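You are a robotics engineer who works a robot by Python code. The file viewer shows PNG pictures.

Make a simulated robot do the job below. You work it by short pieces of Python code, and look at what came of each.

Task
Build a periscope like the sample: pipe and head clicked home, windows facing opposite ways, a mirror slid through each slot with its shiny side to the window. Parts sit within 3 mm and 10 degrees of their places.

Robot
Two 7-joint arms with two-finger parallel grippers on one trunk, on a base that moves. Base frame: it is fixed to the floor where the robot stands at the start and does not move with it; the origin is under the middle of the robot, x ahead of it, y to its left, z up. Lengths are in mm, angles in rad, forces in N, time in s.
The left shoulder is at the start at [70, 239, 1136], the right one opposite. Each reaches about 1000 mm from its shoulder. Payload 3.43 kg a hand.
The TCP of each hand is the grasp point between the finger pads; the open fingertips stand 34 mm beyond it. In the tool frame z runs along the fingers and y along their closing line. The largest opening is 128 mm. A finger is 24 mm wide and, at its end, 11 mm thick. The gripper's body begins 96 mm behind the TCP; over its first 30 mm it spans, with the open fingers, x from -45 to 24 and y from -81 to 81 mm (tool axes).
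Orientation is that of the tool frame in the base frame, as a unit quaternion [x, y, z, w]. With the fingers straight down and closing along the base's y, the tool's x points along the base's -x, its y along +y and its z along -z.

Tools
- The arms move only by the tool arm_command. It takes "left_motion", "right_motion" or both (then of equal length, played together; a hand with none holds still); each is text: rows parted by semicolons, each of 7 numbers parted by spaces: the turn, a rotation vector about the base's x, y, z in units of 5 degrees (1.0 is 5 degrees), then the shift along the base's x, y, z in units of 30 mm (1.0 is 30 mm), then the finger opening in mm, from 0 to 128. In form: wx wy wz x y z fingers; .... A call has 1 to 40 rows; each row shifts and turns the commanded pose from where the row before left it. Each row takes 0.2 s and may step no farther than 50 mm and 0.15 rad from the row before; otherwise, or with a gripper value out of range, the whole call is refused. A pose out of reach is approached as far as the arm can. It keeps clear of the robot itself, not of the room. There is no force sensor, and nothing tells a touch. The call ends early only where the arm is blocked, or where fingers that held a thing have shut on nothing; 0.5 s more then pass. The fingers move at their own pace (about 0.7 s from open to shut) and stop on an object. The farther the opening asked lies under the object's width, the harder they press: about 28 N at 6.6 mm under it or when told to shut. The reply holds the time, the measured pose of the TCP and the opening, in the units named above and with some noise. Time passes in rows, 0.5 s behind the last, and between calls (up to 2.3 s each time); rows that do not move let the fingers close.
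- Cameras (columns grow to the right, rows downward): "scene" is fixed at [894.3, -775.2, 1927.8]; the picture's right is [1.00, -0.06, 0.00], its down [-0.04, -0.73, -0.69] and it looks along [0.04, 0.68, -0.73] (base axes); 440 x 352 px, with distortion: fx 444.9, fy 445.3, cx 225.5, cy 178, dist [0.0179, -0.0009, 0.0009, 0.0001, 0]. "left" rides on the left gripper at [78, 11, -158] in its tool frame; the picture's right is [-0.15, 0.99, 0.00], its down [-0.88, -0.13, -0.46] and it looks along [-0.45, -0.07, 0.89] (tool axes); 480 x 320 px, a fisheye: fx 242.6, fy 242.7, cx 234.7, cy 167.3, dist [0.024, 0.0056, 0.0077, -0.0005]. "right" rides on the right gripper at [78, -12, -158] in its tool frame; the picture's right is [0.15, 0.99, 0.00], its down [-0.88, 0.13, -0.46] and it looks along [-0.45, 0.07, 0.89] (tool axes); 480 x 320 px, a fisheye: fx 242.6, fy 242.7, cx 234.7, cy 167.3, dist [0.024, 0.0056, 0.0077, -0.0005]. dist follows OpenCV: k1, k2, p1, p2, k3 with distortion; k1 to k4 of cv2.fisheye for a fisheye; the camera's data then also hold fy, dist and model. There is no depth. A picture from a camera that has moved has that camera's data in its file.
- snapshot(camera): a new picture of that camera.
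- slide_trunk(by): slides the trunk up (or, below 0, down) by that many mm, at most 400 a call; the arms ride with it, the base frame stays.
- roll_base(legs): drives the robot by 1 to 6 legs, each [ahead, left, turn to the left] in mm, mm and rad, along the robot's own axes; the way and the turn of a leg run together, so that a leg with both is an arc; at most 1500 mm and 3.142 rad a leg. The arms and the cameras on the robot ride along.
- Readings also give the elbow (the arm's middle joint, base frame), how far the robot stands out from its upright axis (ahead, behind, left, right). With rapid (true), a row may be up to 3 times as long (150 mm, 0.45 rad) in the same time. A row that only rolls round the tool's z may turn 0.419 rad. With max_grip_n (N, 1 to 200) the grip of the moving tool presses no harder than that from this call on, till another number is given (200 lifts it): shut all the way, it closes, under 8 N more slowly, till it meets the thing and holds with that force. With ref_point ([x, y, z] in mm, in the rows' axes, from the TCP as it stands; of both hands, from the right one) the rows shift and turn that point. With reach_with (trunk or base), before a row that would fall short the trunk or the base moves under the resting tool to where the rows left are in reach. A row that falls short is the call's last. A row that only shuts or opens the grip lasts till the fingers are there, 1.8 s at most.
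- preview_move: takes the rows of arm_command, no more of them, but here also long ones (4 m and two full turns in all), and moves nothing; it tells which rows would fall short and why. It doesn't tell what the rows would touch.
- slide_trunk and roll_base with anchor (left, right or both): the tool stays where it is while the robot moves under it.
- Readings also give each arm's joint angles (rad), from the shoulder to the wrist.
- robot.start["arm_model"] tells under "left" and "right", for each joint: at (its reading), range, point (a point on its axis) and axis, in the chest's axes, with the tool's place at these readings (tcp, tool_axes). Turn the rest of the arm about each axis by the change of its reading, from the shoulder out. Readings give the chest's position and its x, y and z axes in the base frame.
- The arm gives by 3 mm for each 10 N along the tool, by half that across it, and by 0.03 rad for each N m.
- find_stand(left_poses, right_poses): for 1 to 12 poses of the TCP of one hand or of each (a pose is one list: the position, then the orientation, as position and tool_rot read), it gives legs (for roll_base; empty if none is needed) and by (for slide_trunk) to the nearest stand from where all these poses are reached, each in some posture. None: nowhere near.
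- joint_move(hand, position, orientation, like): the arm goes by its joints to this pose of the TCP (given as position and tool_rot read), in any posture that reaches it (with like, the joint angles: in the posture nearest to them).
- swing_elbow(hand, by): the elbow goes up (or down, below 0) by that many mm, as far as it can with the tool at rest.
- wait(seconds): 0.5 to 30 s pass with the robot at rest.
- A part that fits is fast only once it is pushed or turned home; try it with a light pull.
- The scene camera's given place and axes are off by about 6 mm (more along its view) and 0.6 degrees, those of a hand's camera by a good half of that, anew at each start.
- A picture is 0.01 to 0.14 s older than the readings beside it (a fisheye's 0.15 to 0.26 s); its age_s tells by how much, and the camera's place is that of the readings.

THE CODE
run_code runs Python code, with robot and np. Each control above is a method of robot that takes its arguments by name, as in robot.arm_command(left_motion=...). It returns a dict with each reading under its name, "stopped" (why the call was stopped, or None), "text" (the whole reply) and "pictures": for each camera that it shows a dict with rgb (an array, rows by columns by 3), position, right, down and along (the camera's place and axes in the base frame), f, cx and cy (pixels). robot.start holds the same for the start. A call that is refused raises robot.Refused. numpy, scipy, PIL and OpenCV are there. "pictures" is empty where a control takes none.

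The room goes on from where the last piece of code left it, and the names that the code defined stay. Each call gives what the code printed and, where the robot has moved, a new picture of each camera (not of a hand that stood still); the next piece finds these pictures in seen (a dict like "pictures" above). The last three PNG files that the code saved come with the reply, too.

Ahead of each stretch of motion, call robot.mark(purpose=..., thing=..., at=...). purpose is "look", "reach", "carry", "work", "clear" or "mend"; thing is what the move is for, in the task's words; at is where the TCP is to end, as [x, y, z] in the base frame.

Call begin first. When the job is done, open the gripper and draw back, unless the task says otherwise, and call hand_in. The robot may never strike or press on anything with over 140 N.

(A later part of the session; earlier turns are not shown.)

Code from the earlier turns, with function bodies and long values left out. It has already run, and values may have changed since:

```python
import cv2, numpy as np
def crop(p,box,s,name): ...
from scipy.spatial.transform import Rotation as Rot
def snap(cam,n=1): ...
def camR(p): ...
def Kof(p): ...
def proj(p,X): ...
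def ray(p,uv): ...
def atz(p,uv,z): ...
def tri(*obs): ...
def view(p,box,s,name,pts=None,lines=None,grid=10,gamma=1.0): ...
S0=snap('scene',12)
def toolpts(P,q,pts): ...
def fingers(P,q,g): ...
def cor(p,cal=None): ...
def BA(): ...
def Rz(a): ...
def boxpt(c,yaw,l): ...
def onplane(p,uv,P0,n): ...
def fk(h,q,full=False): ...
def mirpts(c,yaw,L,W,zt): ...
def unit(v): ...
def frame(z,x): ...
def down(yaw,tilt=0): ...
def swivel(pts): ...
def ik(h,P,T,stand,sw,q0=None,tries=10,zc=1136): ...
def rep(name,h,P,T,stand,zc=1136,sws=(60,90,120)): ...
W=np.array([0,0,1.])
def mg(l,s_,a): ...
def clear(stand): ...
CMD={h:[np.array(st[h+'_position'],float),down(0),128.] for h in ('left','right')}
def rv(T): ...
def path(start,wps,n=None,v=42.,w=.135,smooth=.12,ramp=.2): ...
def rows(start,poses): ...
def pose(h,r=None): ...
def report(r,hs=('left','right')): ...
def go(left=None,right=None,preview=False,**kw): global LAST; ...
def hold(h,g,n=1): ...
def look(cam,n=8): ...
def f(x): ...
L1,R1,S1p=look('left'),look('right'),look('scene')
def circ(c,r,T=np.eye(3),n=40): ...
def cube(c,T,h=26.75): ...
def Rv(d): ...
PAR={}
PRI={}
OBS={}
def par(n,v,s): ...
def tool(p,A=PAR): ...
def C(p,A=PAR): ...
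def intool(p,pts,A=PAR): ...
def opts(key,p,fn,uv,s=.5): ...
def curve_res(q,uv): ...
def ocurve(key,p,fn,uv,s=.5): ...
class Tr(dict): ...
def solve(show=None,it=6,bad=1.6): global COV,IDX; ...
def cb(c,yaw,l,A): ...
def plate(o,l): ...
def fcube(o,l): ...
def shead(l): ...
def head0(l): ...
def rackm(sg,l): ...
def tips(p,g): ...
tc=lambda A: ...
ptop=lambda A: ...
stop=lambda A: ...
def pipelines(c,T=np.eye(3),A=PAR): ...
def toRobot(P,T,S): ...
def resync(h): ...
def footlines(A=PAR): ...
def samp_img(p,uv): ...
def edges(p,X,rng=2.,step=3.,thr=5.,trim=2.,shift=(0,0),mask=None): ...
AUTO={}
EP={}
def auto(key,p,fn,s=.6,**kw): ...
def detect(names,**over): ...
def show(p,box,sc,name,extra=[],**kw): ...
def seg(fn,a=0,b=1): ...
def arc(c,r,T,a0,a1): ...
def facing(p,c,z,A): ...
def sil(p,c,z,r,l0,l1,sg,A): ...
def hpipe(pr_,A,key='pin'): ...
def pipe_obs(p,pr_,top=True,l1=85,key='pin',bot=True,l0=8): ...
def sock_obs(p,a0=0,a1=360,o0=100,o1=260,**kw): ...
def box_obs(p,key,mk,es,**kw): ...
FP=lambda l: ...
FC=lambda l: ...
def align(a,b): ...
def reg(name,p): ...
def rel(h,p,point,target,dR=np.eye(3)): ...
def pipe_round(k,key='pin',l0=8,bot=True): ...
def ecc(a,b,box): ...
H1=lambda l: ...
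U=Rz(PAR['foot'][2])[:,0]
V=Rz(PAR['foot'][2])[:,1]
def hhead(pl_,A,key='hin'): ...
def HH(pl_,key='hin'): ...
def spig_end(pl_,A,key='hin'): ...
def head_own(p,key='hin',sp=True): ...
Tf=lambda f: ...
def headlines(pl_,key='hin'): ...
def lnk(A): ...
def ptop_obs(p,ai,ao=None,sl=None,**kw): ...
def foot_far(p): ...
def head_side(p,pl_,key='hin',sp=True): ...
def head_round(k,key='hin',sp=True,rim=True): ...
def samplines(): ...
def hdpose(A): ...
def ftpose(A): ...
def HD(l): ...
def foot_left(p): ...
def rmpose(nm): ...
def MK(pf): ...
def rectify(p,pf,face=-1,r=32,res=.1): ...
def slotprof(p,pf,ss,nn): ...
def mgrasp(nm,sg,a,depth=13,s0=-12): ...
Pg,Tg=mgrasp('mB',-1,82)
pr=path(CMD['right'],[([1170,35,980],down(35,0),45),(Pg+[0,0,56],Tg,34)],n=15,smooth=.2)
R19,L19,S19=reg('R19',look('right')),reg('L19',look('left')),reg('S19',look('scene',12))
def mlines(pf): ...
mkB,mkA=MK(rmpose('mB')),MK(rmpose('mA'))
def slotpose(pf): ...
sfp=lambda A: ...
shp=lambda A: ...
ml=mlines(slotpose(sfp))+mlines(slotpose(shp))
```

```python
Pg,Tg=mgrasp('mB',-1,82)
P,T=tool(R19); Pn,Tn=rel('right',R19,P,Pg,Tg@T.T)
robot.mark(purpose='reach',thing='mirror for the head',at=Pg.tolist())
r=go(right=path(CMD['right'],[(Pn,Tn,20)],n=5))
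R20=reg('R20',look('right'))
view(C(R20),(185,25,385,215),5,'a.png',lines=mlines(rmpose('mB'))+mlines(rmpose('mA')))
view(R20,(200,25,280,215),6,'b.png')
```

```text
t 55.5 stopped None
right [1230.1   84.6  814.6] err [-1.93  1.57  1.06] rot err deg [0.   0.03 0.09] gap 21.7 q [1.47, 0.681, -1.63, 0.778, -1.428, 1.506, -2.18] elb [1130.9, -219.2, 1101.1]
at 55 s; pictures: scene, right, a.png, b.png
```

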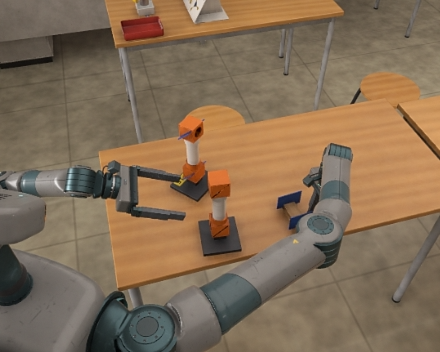

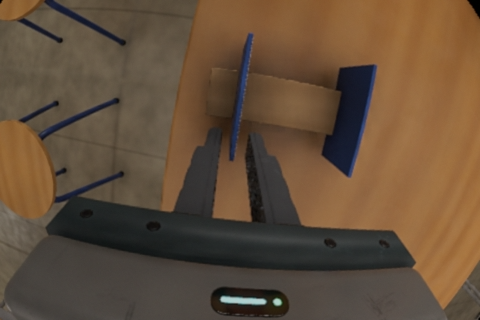

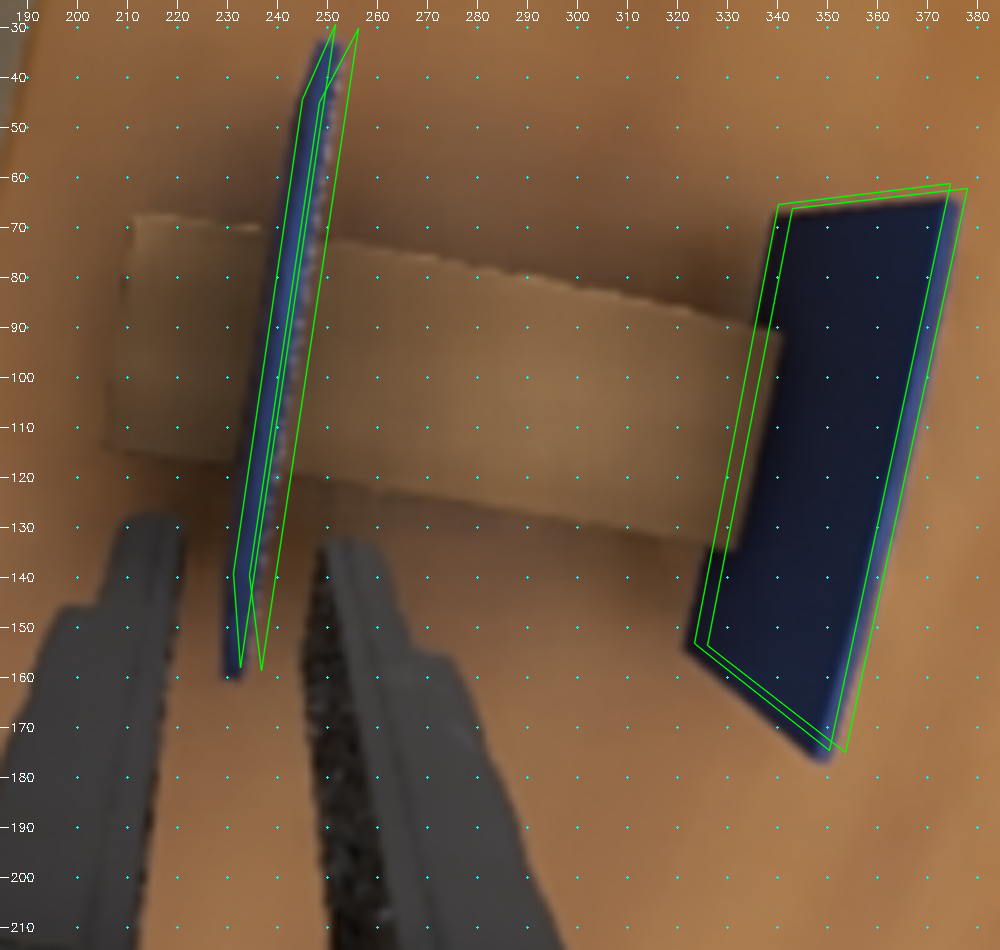

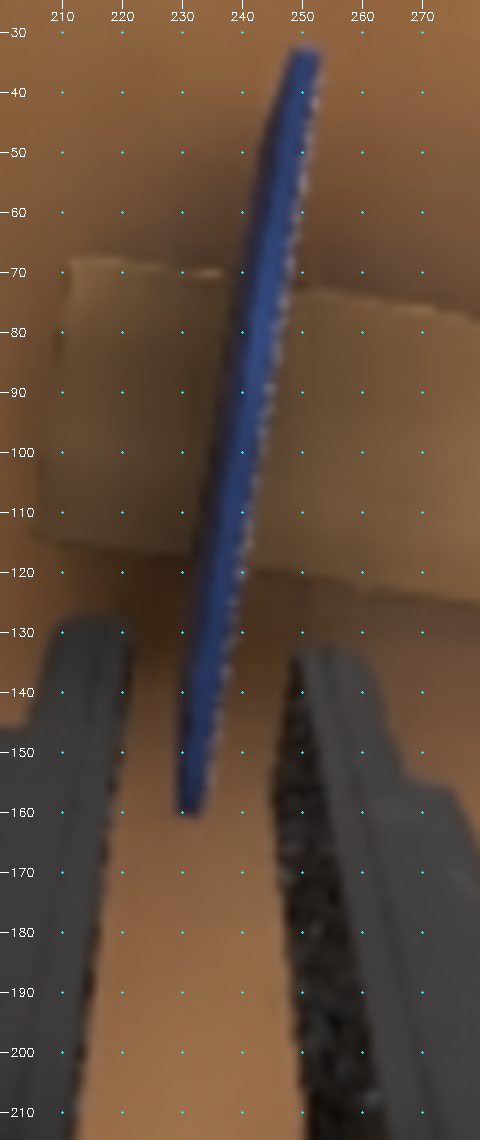

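```python
for n in PAR:
    if n.startswith('n_'): PRI[n]=(np.zeros(6),np.array([1.]*3+[.1]*3))
opts('mB',R20,mkB([[-1,0,1],[1,0,1]]),[(251,32.4),(231.3,160.8)],.4)
ocurve('mBb',R20,seg(mkB([[-1,-1,-1],[1,-1,-1]])),[(242.6,50),(240.2,66),(231.6,122),(229.3,138)],.5)
opts('mA',R20,mkA([[-1,-1,-1],[1,-1,-1],[1,0,1],[-1,0,1]]),[(338.7,67),(320.7,154.7),(349.3,177.7),(375,64.2)],.6)
opts('tips',R20,lambda A:tips(R20,21.7)(A)[[0,2,3]],[(221.7,128),(248.6,132),(244.8,156)],.6)
solve([],it=2)
for p in (R19,R20): box_obs(p,'mAe',mkA,[([-1,-1,-1],[-1,-1,1]),([1,-1,-1],[1,-1,1]),([-1,-1,-1],[1,-1,-1],0,.25),([-1,-1,-1],[1,-1,-1],.78,1)])
detect(['R19','R20'],rng=1.2); solve(['zt','mir','mA','mB','mz','cal_right','n_R20'],it=3)
P,T=tool(R20); Pg,Tg=mgrasp('mB',-1,82); print('need (tool axes)',T.T@(Pg-P),T.T@np.degrees(rv(Tg@T.T)),'tool-cmd',P-R20['cmd'][0])
view(C(R20),(185,25,385,215),5,'a.png',lines=mlines(rmpose('mB'))+mlines(rmpose('mA')))
```

```text
rms 0.3941946090095133
cal_right [-0.34  3.85  0.63  0.09  0.33  0.45] +- [0.23 0.28 0.43 0.06 0.06 0.06]
zt [761.72] +- [0.47]
mir [85.25 59.44  2.91] +- [0.35 0.78 0.1 ]
mA [1159.17  156.47   17.59    0.16] +- [0.49 0.6  0.19 0.41]
mB [1185.74   70.59   17.42   -0.22] +- [0.51 0.49 0.17 0.23]
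mz [3.99] +- [0.9]
n_R20 [-2.01  0.98 -0.37  0.02 -0.04  0.06] +- [0.52 0.5  0.63 0.09 0.1  0.09]
rms 0.392869835561244
need (tool axes) [-0.87 -2.25 -1.85] [-0.12  0.12  0.28] tool-cmd [-3.94  3.27  0.17]
at 55 s; pictures: a.png
```

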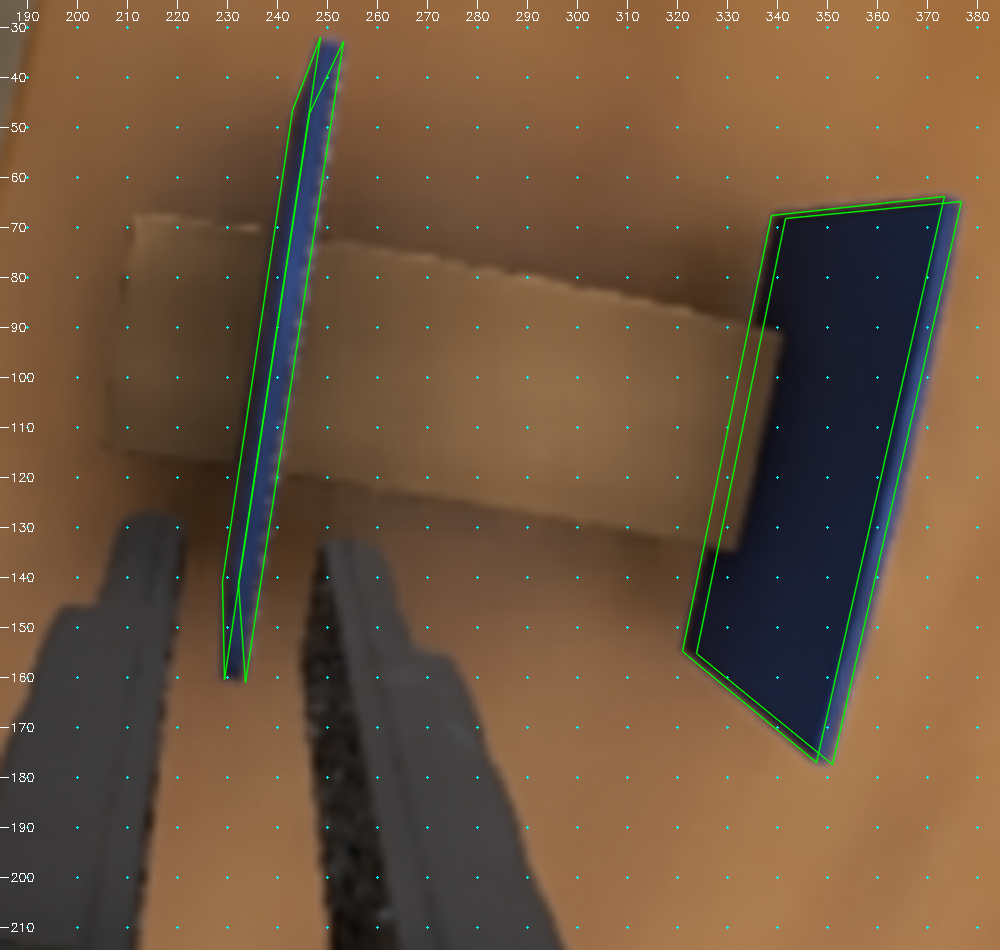

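```python
P,T=CMD['right'][:2]; P=P+T@[-.8,-2.1,0]
robot.mark(purpose='reach',thing='mirror for the head',at=Pg.tolist())
r=go(right=[(P,T,16),(P,T,13),(P,T,0),(P,T,0),(P,T,0)])
R21=reg('R21',look('right'))
robot.mark(purpose='carry',thing='mirror for the head',at=(Pg+[0,0,40]).tolist())
r=go(right=path(CMD['right'],[(P+[0,0,40],T,0)],n=6))
R22=reg('R22',look('right'))
view(C(R21),(185,25,385,215),5,'a.png',lines=mlines(rmpose('mB'))+mlines(rmpose('mA')))
view(R21,(215,25,275,175),8,'b.png');view(R22,(215,25,275,175),8,'c.png')
```

```text
t 56.5 stopped None
right [1231.9   82.6  815.7] err [-1.52  1.34  2.26] rot err deg [-0.01  0.15  0.09] gap 2.7 q [1.47, 0.684, -1.628, 0.773, -1.426, 1.51, -2.187] elb [1129.1, -217.8, 1098.6]
t 58.2 stopped None
right [1231.3   82.4  854. ] err [-2.12  1.14  0.56] rot err deg [-0.01  0.15  0.09] gap 2.7 q [1.524, 0.696, -1.641, 0.801, -1.414, 1.553, -2.169] elb [1135.6, -223.3, 1121.6]
at 58 s; pictures: scene, right, a.png, b.png, c.png
```

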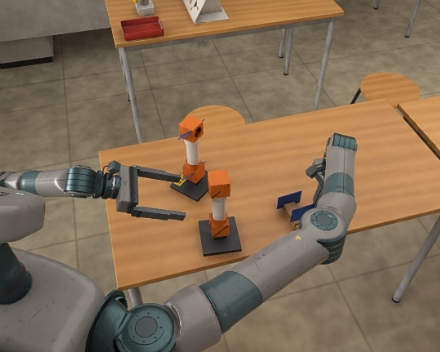

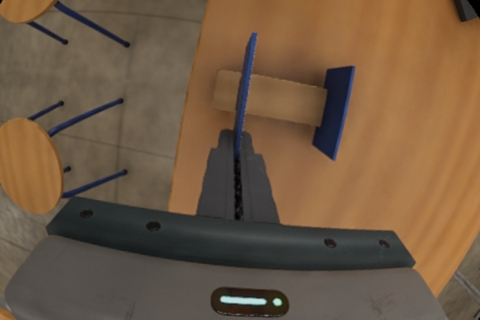

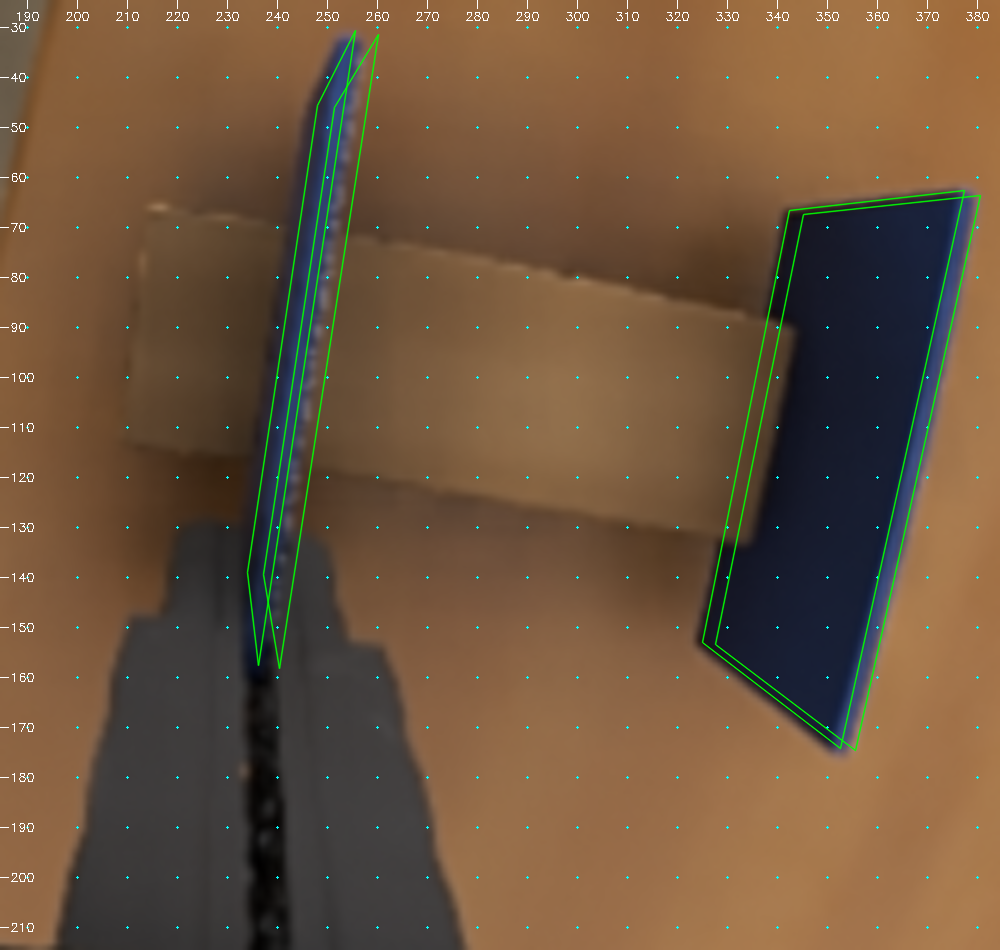

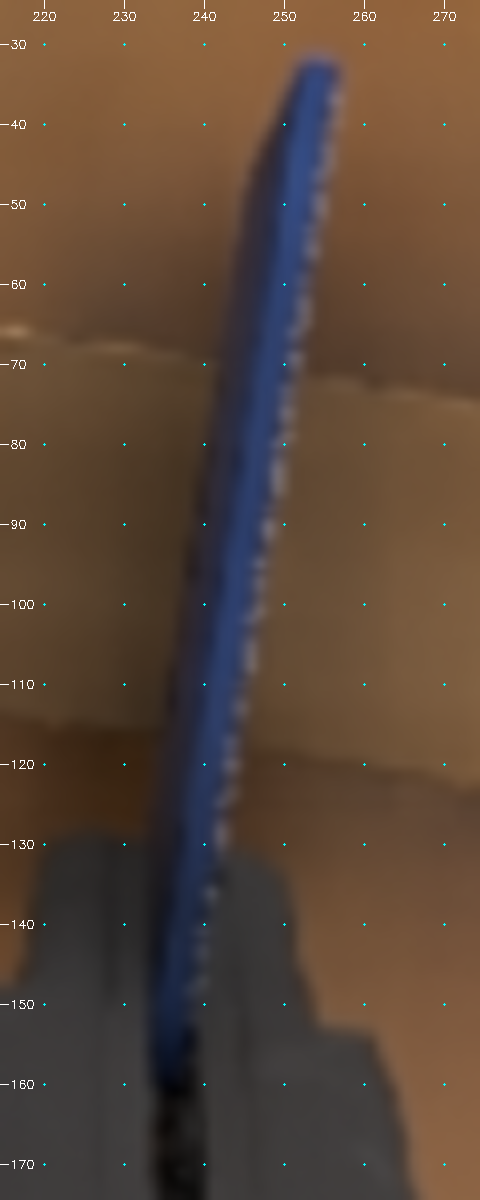

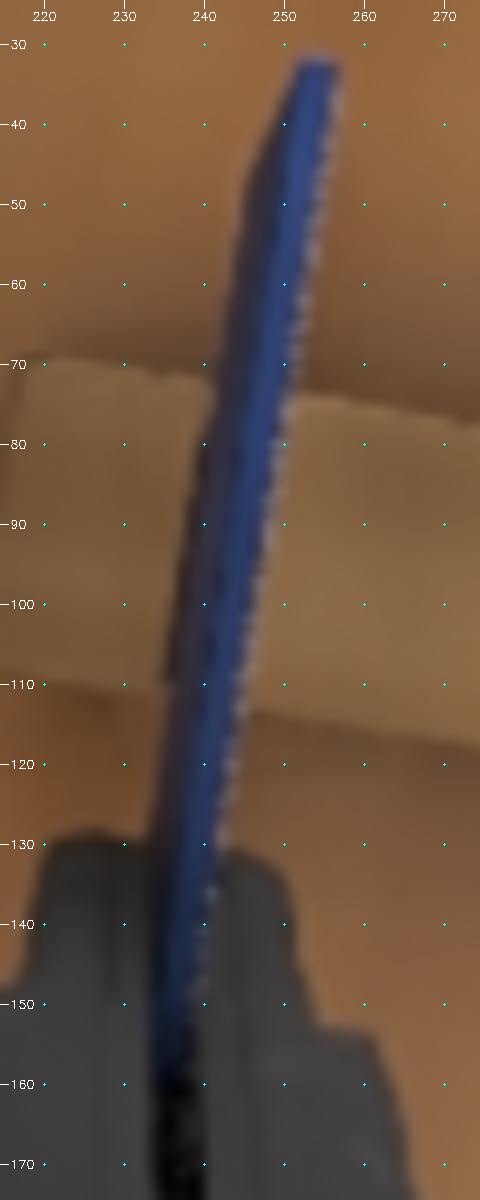

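```python
MA={}
def inhand(pr_,key):
    def f(A):
        a=np.radians(MA[key]); Mn=frame([np.cos(a),0,-np.sin(a)],[np.sin(a),0,np.cos(a)])
        P,T=tool(pr_,A); x=A[key]; return P+T@x[:3],T@Rv(x[3:])@Mn
    return f
def new_inhand(key,a,pr_,nm):
    MA[key]=a; P,T=tool(pr_); c=T.T@(rmpose(nm)(PAR)[0]-P); par(key,[c[0],0,c[2],0,0,0],[3,.3,3,.15,1,.25])
    def lk(A):
        c,T=inhand(pr_,key)(A); c2,T2=rmpose(nm)(A); d=T2.T@(c-c2)
        return np.array([d[0]/.3,d[2]/.15,np.degrees(T[2,0])/.1])
    OBS['lk'+key]=lk
def own_mirror(p,key,f0=.25,f1=1,lead=True):
    mk=MK(inhand(p,key)); es=[([-1,1,-1],[1,1,-1],f0,f1),([-1,-1,1],[1,-1,1],f0,f1)]
    if lead: es.append(([1,1,-1],[1,1,1]))
    box_obs(p,'m',mk,es)
new_inhand('m1',82,R21,'mB')
for p in (R21,R22):
    opts('mc',p,MK(inhand(p,'m1'))([[1,0,1]]),[(254.6,31.7)],.3); own_mirror(p,'m1')
    box_obs(p,'mAe',mkA,[([-1,-1,-1],[-1,-1,1]),([1,-1,-1],[1,-1,1]),([-1,-1,-1],[1,-1,-1],0,.25),([-1,-1,-1],[1,-1,-1],.78,1)])
opts('mr',R22,MK(inhand(R22,'m1'))([[-1,0,1]]),[(235.8,160)],.7)
solve([],it=2); detect(['R21','R22'],rng=2); solve([],it=2); detect(['R21','R22'],rng=1.2); solve(['m1','mir','cal_right','hd'],it=2)
show(R22,(200,25,370,175),6,'a.png')
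SLN=.3
def slot_target(pf,gap):
    c,T=slotpose(pf)(PAR); n_=-T[:,1] if T[2,1]<0 else T[:,1]
    return c+SLN*n_-T[:,0]*(PAR['h'][0]+PAR['mir'][0]/2+gap),T
cm,Tm=inhand(R22,'m1')(PAR); ct,Tt=slot_target(hdpose,20)
Pn,Tn=rel('right',R22,cm,ct,Tt@Tm.T); print(Pn,Tn[:,2],'shiny normal',Tn[:,1])
T0=CMD['right'][1]; Tf=lambda f:Rot.from_rotvec(f*rv(Tn@T0.T)).as_matrix()@T0
pr=path(CMD['right'],[([1140,-50,965],Tf(.5),0),(Pn-V*25+U*35,Tf(.97),0),(Pn,Tn,0)],n=26,smooth=.12)
go(right=pr+path(pr[-1],[(Pn+V*90,Tn,0)]),preview=True)
```

```text
rms 0.39338016368761874
rms 0.3928207719914881
cal_right [-0.33  3.87  0.47  0.1   0.32  0.44] +- [0.21 0.28 0.42 0.06 0.06 0.05]
mir [85.45 59.7   2.86] +- [0.31 0.7  0.09]
hd [ 922.02   43.01 1013.87    0.14   -0.39    6.41] +- [0.3  0.33 0.41 0.25 0.29 0.23]
m1 [43.06  0.09 25.81  0.06 -0.06  0.38] +- [0.26 0.14 0.8  0.12 0.13 0.15]
rms 0.39114263908210456
[ 952.91  -92.74 1027.83] [-0.71  0.06 -0.71] shiny normal [ 0.71  0.09 -0.7 ]
29 rows: every row is in reach
at 58 s; pictures: scene, a.png
```

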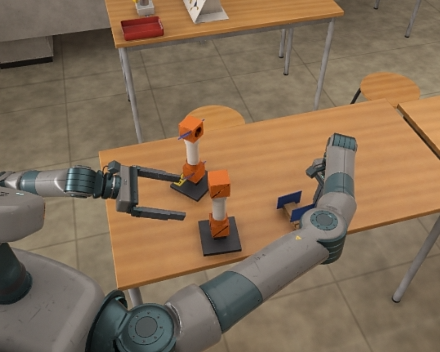

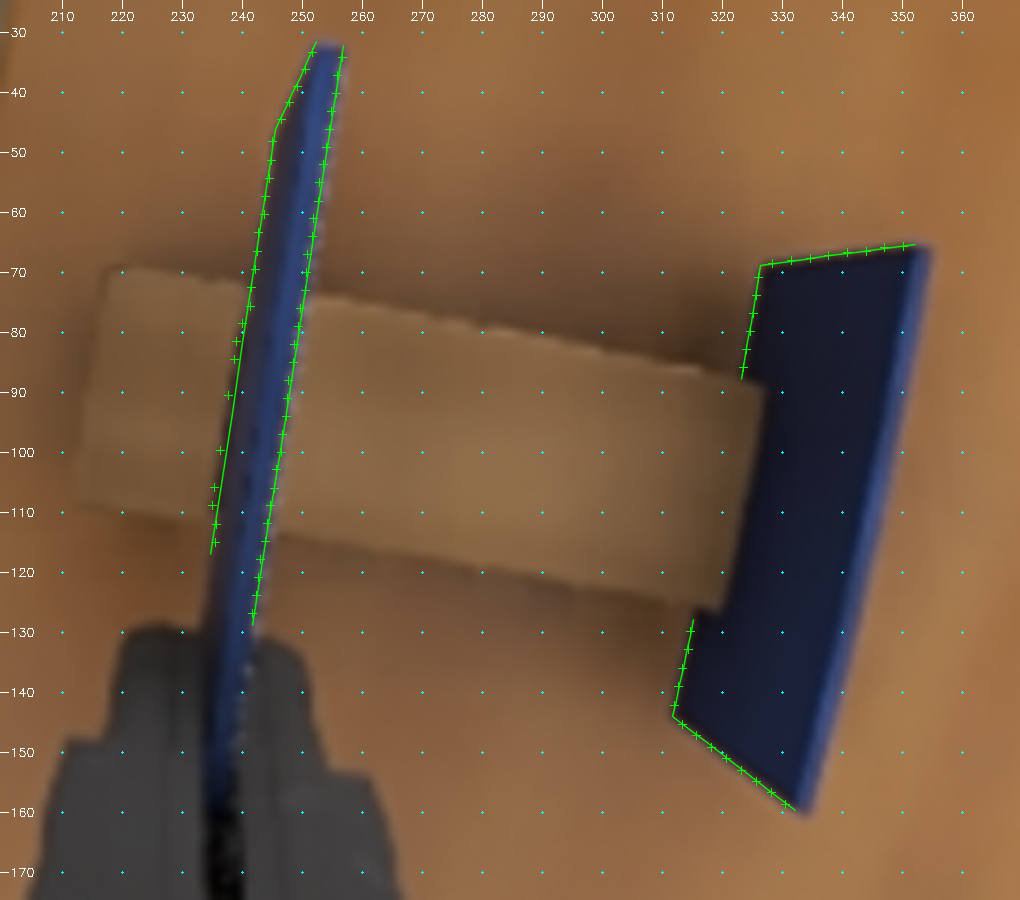

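```python
PRI['hd']=(np.r_[PAR['hd'][:3],0,0,6.5],np.array([2,2,2,.25,.25,.3])); solve(['hd'],it=1)
cm,Tm=inhand(R22,'m1')(PAR); ct,Tt=slot_target(hdpose,13)
Pn,Tn=rel('right',R22,cm,ct,Tt@Tm.T)
pr=path(CMD['right'],[([1140,-15,960],Tf(.5),0),(Pn-V*18+U*45+W*10,Tf(.97),0),(Pn-V*10,Tn,0),(Pn,Tn,0)],n=26,smooth=.08)
# clearance of the mirror's leading corners from the head along the path
Mloc=(MK(inhand(R22,'m1'))([[1,0,1],[1,0,-1],[1,0,0]])(PAR)-tool(R22)[0])@tool(R22)[1]
ch,Th=hdpose(PAR); print([round(float(np.linalg.norm(np.maximum(np.abs((P+Mloc@T.T-ch)@Th)-26.8,0),axis=1).min())) for P,T,g in pr])
robot.mark(purpose='carry',thing='mirror for the head',at=Pn.tolist())
r=go(right=pr)
R23,L23,S23=reg('R23',look('right',12)),reg('L23',look('left',12)),reg('S23',look('scene',12))
def both(pr_,key,pf): return mlines(inhand(pr_,key))+cube(*pf(PAR),PAR['h'][0])
view(C(R23),(185,0,325,90),8,'a.png',lines=both(R23,'m1',hdpose),gamma=.7)
view(C(L23),(175,10,365,130),6,'b.png',lines=both(R23,'m1',hdpose),gamma=.8)
view(C(S23),(195,160,275,240),12,'c.png',lines=both(R23,'m1',hdpose),gamma=.8)
```

```text
hd [ 921.99   43.   1013.87    0.08   -0.22    6.4 ] +- [0.3  0.33 0.41 0.2  0.21 0.23]
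rms 0.3911432550387992
[233, 228, 220, 209, 196, 181, 168, 156, 145, 136, 125, 114, 102, 87, 73, 60, 47, 37, 31, 29, 29, 29, 27, 24, 18, 16]
t 63.8 stopped None
right [ 948.6  -85.3 1030. ] err [-3.55  0.48  2.12] rot err deg [-0.04  0.13 -0.06] gap 2.7 q [1.744, 1.201, -1.627, 1.941, -0.75, 1.314, 0.227] elb [1200.1, -427.7, 1171.8]
at 64 s; pictures: scene, right, a.png, b.png, c.png
```

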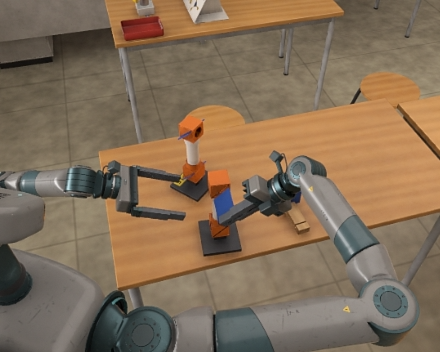

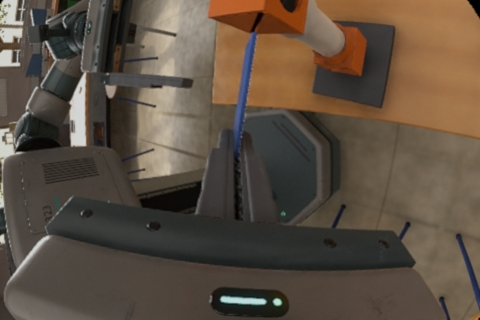

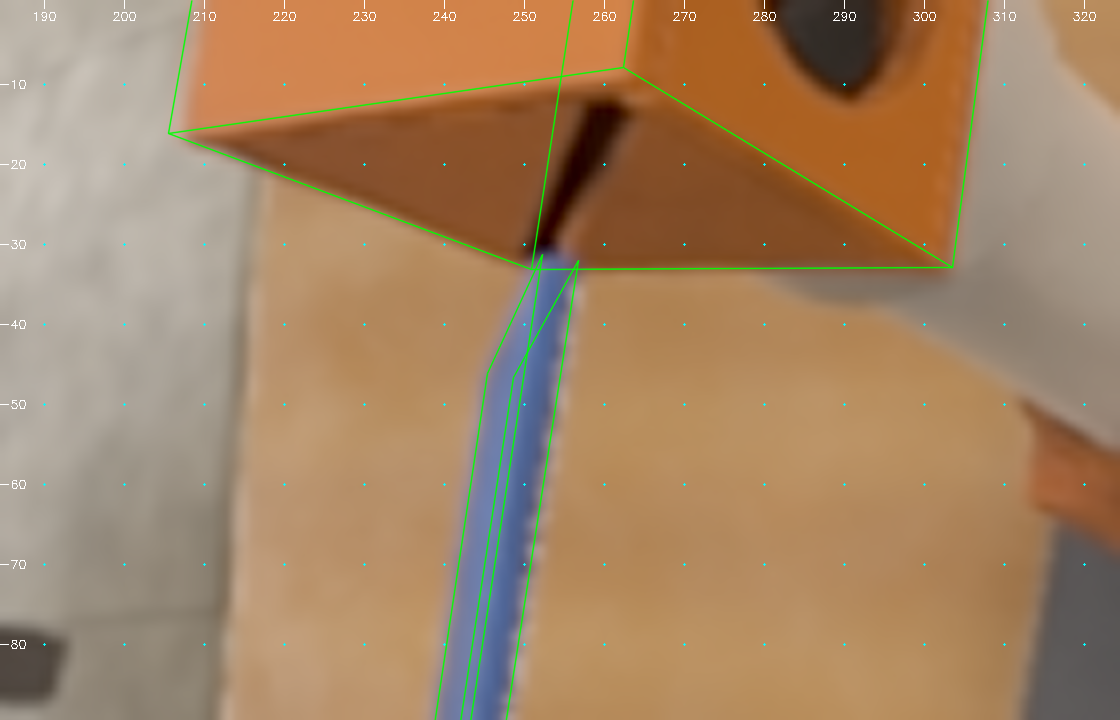

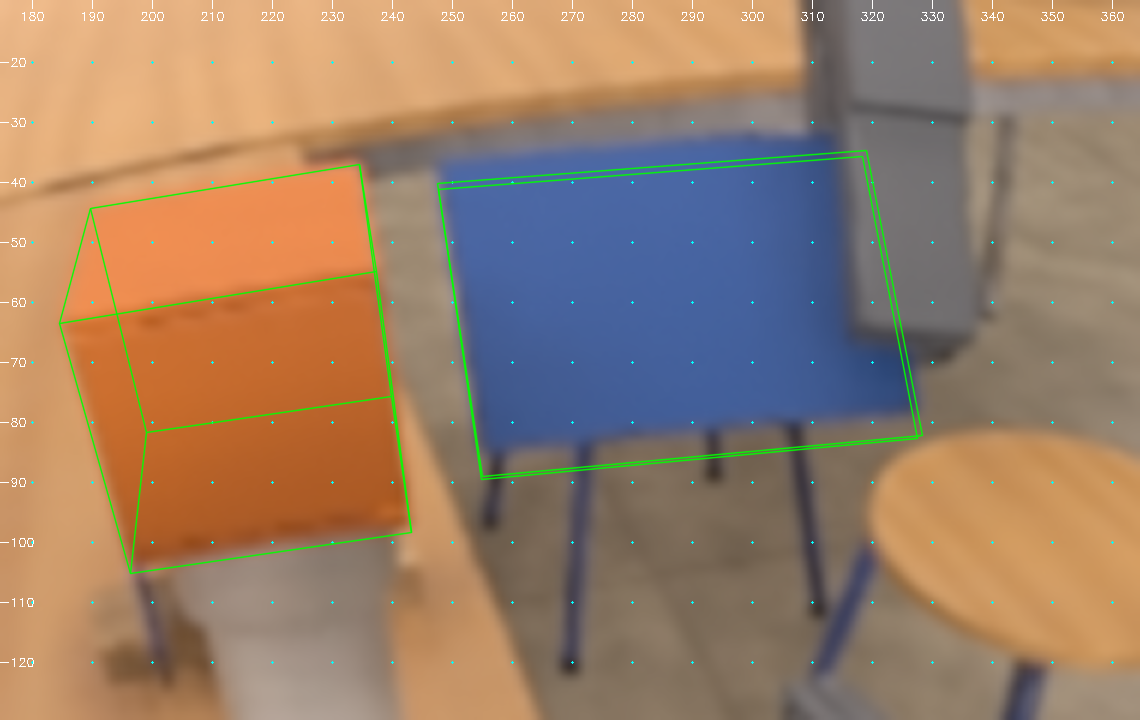

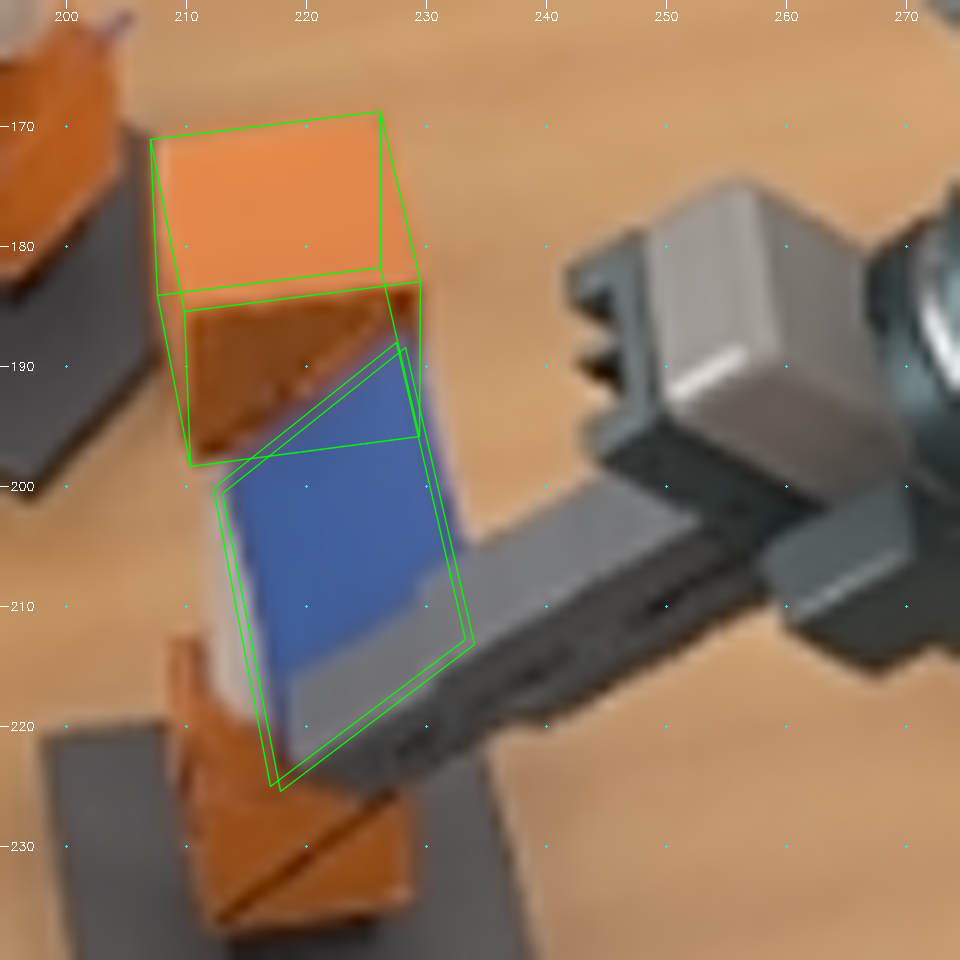

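```python
def loosen(p,s=3.,r=.25): PRI['n_'+p['name']]=(np.zeros(6),np.array([s]*3+[r]*3))
loosen(R23)
opts('hc',R23,HD([[-1,-1,1],[1,-1,-1]]),[(207.3,16.3),(303,34.3)],.8)
mk=MK(inhand(R23,'m1'))
opts('mc',L23,mk([[1,1,1],[1,1,-1],[-1,1,-1]]),[(247.2,36.3),(254.8,85.3),(327.5,78.3)],.8)
solve(['n_R23'],it=2)
def head_left(p): box_obs(p,'hd',HD,[([1,-1,1],[-1,-1,1]),([-1,1,1],[-1,1,-1]),([-1,-1,1],[-1,-1,-1]),([-1,1,-1],[-1,-1,-1]),([1,1,1],[1,-1,1],.75,1),([-1,1,1],[-1,-1,1])])
def head_right(p):
    box_obs(p,'hd',HD,[([-1,-1,1],[1,-1,1]),([-1,-1,1],[-1,-1,-1],0,.9),([-1,-1,-1],[1,-1,-1],.15,1),([-1,-1,1],[-1,1,1]),([1,-1,-1],[1,1,-1]),([1,-1,1],[1,-1,-1],.1,1),([1,-1,1],[1,1,1])],trim=1.5,step=2.5)
def mirror_left(p,pr_,key,lead=True,f1=1.):
    es=[([-1,1,1],[1,1,1],.15,f1),([-1,-1,-1],[1,-1,-1],0,f1),([-1,1,-1],[-1,1,1],0,.22)]
    if lead: es.append(([1,1,-1],[1,1,1]))
    box_obs(p,'m',MK(inhand(pr_,key)),es)
head_left(L23); foot_left(L23); mirror_left(L23,R23,'m1'); head_right(R23); own_mirror(R23,'m1')
box_obs(R23,'fp',FP,[([-1,-1,1],[1,-1,1]),([1,-1,0],[1,1,0]),([1,1,1],[-1,1,1],0,.7),([-1,-1,1],[-1,1,1],0,.35)])
box_obs(R23,'fc',FC,[([1,-1,-1],[1,1,-1]),([1,-1,-1],[-1,-1,-1]),([1,1,-1],[1,1,1])])
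box_obs(S23,'m',mk,[([-1,1,-1],[1,1,-1],.3,1),([-1,-1,1],[1,-1,1],.3,.7)],s=.5,step=2,rng=1.)
ns=['R23','L23','S23']; detect(ns,rng=1.8); solve([],it=2); detect(ns,rng=1.1); solve(['m1','mir','hd','h','foot','n_R23','cal_right'],it=2)
def relslot(pr_,key,pf):
    cm,Tm=inhand(pr_,key)(PAR); cs,Ts=slotpose(pf)(PAR)
    X=(MK(inhand(pr_,key))([[1,0,1],[1,0,-1],[-1,0,1],[-1,0,-1]])(PAR)-cs)@Ts
    print('centre (v,n,s)',(cm-cs)@Ts,'rot',np.degrees(rv(Ts.T@Tm))); print('corners',X.tolist() and X)
    print('tool-cmd',tool(pr_)[0]-pr_['cmd'][0],np.degrees(rv(tool(pr_)[1]@pr_['cmd'][1].T)))
relslot(R23,'m1',hdpose)
nn=np.arange(-4,4.1,.5); print(nn)
for a,b in ((-20,-5),(-5,10),(10,24)): print(a,b,slotprof(R23,hdpose,np.arange(a,b,.5),nn).mean(0).round())
show(R23,(195,0,405,135),6,'a.png',gamma=.7); show(L23,(175,10,365,130),6,'b.png')
view(R23,(235,0,285,55),18,'c.png',gamma=.6,grid=5)
```

```text
n_R23 [ 2.1  -0.11  2.96  0.1  -0.03  0.07] +- [0.97 0.58 0.91 0.23 0.25 0.24]
rms 0.391612859667268
rms 0.38642607465066636
cal_right [-0.3   3.82  0.29  0.08  0.31  0.42] +- [0.2  0.26 0.41 0.05 0.05 0.05]
foot [921.88  43.61   6.27] +- [0.24 0.25 0.09]
h [26.83] +- [0.03]
mir [85.26 59.27  2.85] +- [0.24 0.35 0.08]
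hd [ 922.05   43.14 1013.72    0.15   -0.18    6.48] +- [0.28 0.3  0.36 0.15 0.17 0.17]
m1 [43.29  0.01 24.95  0.02 -0.05  0.37] +- [0.24 0.13 0.54 0.11 0.12 0.13]
n_R23 [1.78 0.17 1.98 0.16 0.13 0.13] +- [0.57 0.42 0.47 0.1  0.11 0.16]
rms 0.38534612660026235
centre (v,n,s) [-83.98   2.87   3.95] rot [ 0.21  0.04 -0.04]
corners [[ -41.33    2.74   33.55]
 [ -41.37    2.95  -25.72]
 [-126.59    2.79   33.61]
 [-126.63    3.01  -25.66]]
tool-cmd [-1.36  0.97  3.42] [0.15 0.28 0.07]
[-4.  -3.5 -3.  -2.5 -2.  -1.5 -1.  -0.5  0.   0.5  1.   1.5  2.   2.5  3.   3.5  4. ]
-20 -5 [57. 57. 60. 66. 71. 71. 61. 41. 21.  8.  6. 13. 27. 42. 55. 62. 64.]
-5 10 [57. 57. 57. 57. 55. 48. 38. 23. 11.  5.  5. 11. 26. 43. 56. 62. 63.]
10 24 [60. 60. 61. 59. 51. 37. 22. 11.  7.  6.  6. 10. 24. 44. 57. 63. 64.]
at 64 s; pictures: a.png, b.png, c.png
```

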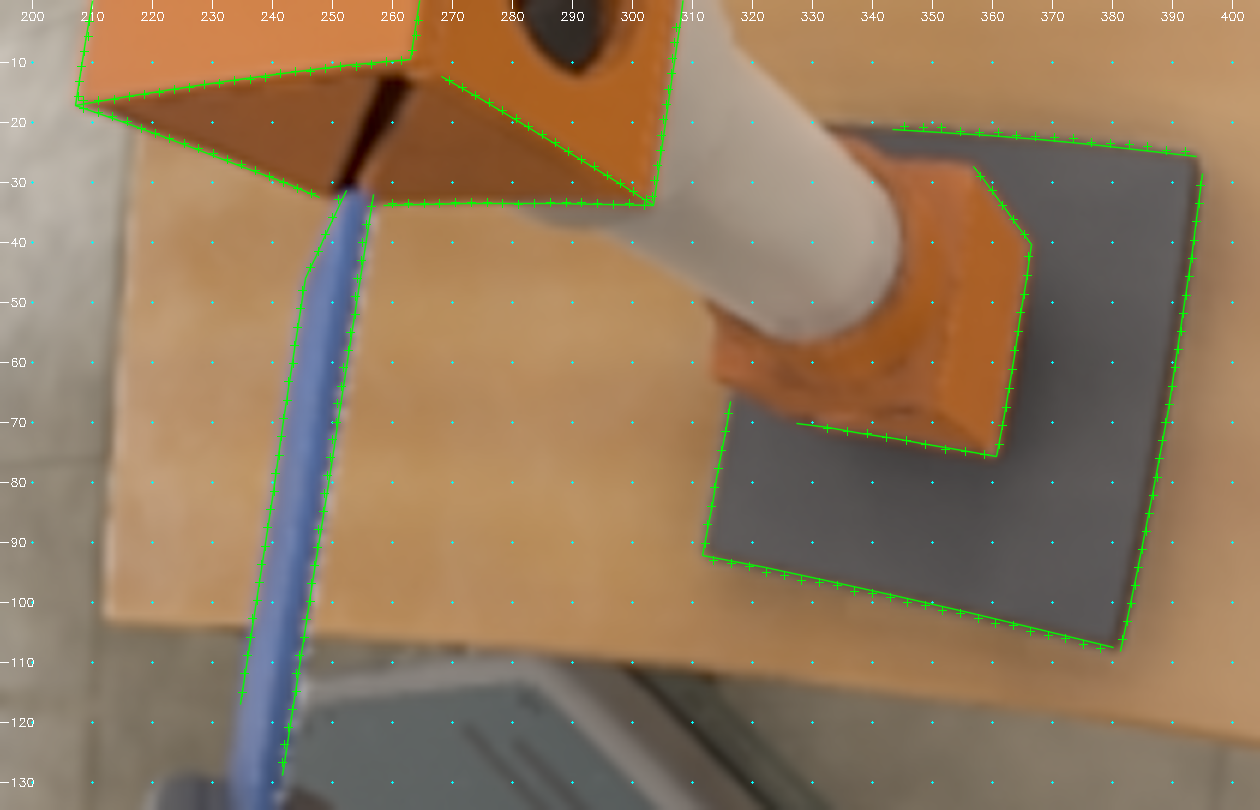

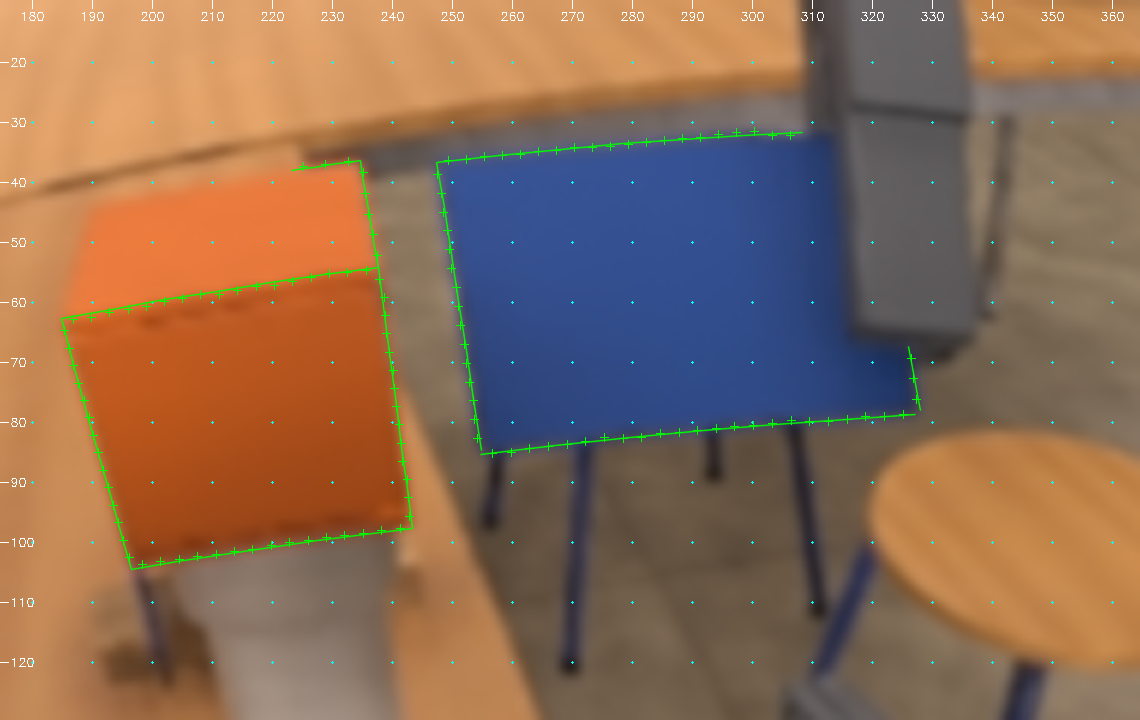

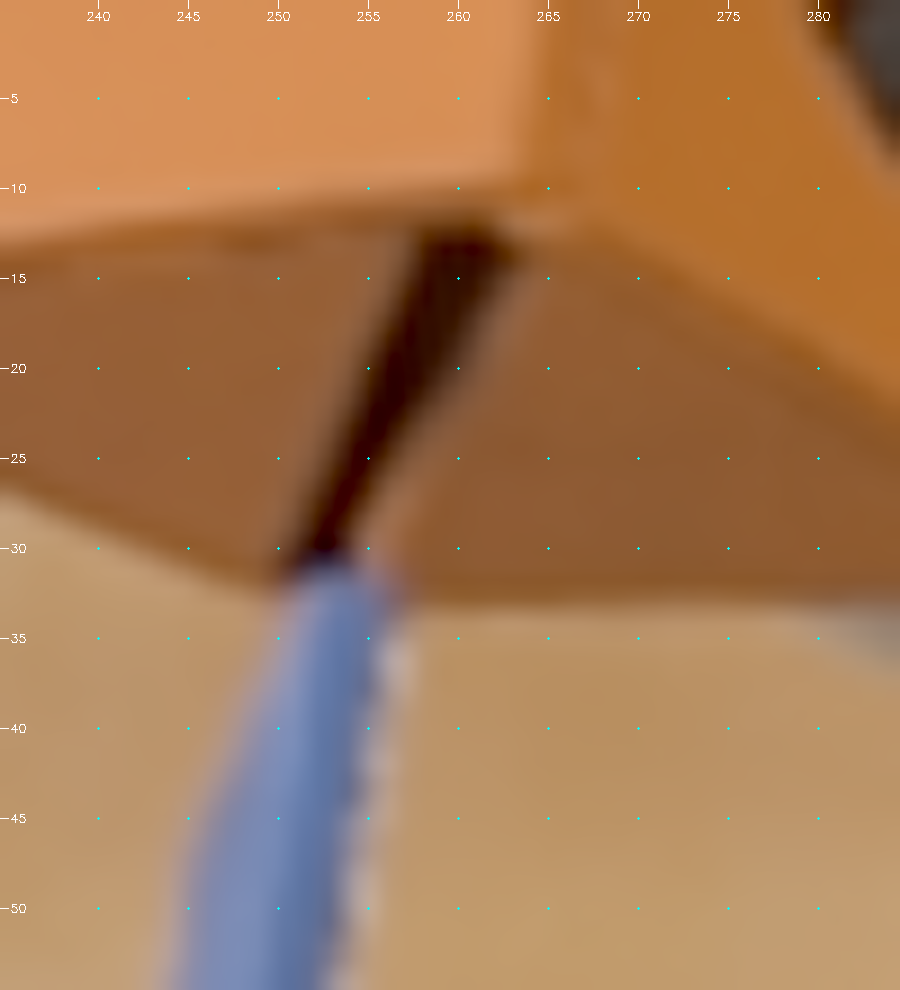

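```python
SLN=.15
cm,Tm=inhand(R23,'m1')(PAR); ct,Tt=slot_target(hdpose,3.5)
Pn,Tn=rel('right',R23,cm,ct); P=CMD['right'][0]; dv=(Pn-P)@V
robot.mark(purpose='carry',thing='mirror for the head',at=Pn.tolist())
r=go(right=path(CMD['right'],[(Pn-V*dv*.4,Tn,0),(Pn,Tn,0)],n=5,smooth=.1))
def mirror_round(k,key,pf,lead=True,f1=1.,own_f1=1.,right_obs=True):
    Rp,Lp=reg('R%s'%k,look('right',12)),reg('L%s'%k,look('left',12)); loosen(Rp)
    prev=PREV[0]; P0,T0=tool(prev); Pe=P0+Rp['cmd'][0]-prev['cmd'][0]; Te=Rp['cmd'][1]@prev['cmd'][1].T@T0
    PAR['n_'+Rp['name']]=np.r_[Pe-Rp['P'],np.degrees(rv(Te@Rp['T'].T))]
    P0,T0=tool(PREV[1]); PAR['n_'+Lp['name']]=np.r_[P0-Lp['P'],np.degrees(rv(T0@Lp['T'].T))]
    head_left(Lp); foot_left(Lp); mirror_left(Lp,Rp,key,lead,f1); own_mirror(Rp,key,f1=own_f1,lead=lead)
    if right_obs: RIGHT_OBS(Rp)
    ns=[Rp['name'],Lp['name']]; detect(ns,rng=2.5); solve([],it=2,bad=9); detect(ns,rng=1.1); solve([key,'hd','foot'],it=2)
    relslot(Rp,key,pf); PREV[:]=[Rp,Lp]; return Rp,Lp
def RIGHT_OBS(p):
    head_right(p)
    box_obs(p,'fp',FP,[([-1,-1,0],[1,-1,0]),([1,-1,0],[1,1,0]),([1,1,1],[-1,1,1],0,.7),([-1,-1,1],[-1,1,1],0,.35)])
    box_obs(p,'fc',FC,[([1,-1,-1],[1,1,-1]),([1,-1,-1],[-1,-1,-1]),([1,1,-1],[1,1,1])])
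RIGHT_OBS(R23); detect(['R23'],rng=1.2)
PREV=[R23,L23]
R24,L24=mirror_round(24,'m1',hdpose)
print(nn)
for a,b in ((5,15),(15,26)): print(a,b,slotprof(R24,hdpose,np.arange(a,b,.5),nn).mean(0).round())
show(R24,(195,0,405,135),6,'a.png',gamma=.7); show(L24,(175,10,365,130),6,'b.png')
view(R24,(230,5,280,60),18,'c.png',gamma=.6,grid=5)
```

```text
t 65.3 stopped None
right [ 946.7  -74.1 1025.5] err [-3.36  0.81  2.31] rot err deg [-0.04  0.13 -0.06] gap 2.7 q [1.731, 1.178, -1.627, 1.922, -0.756, 1.306, 0.222] elb [1199.5, -416.4, 1168.0]
rms 0.388521113770814
foot [921.9   43.51   6.29] +- [0.24 0.24 0.08]
hd [ 922.1    43.12 1013.74    0.15   -0.22    6.44] +- [0.27 0.28 0.33 0.13 0.14 0.15]
m1 [43.37 -0.01 24.87  0.03 -0.05  0.36] +- [0.23 0.12 0.47 0.1  0.12 0.12]
rms 0.3759439219353549
centre (v,n,s) [-72.62   0.41   0.23] rot [ 0.23  0.05 -0.06]
corners [[ -29.96    0.25   29.75]
 [ -30.02    0.48  -29.37]
 [-115.21    0.34   29.82]
 [-115.27    0.57  -29.29]]
tool-cmd [-1.51  1.2   3.74] [0.12 0.26 0.02]
[-4.  -3.5 -3.  -2.5 -2.  -1.5 -1.  -0.5  0.   0.5  1.   1.5  2.   2.5  3.   3.5  4. ]
5 15 [50. 55. 56. 56. 59. 64. 66. 70. 75. 73. 55. 34. 27. 36. 47. 52. 53.]
15 26 [46. 47. 50. 52. 53. 48. 40. 28. 22. 19. 16. 16. 26. 40. 50. 54. 54.]
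at 65 s; pictures: scene, right, a.png, b.png, c.png
```

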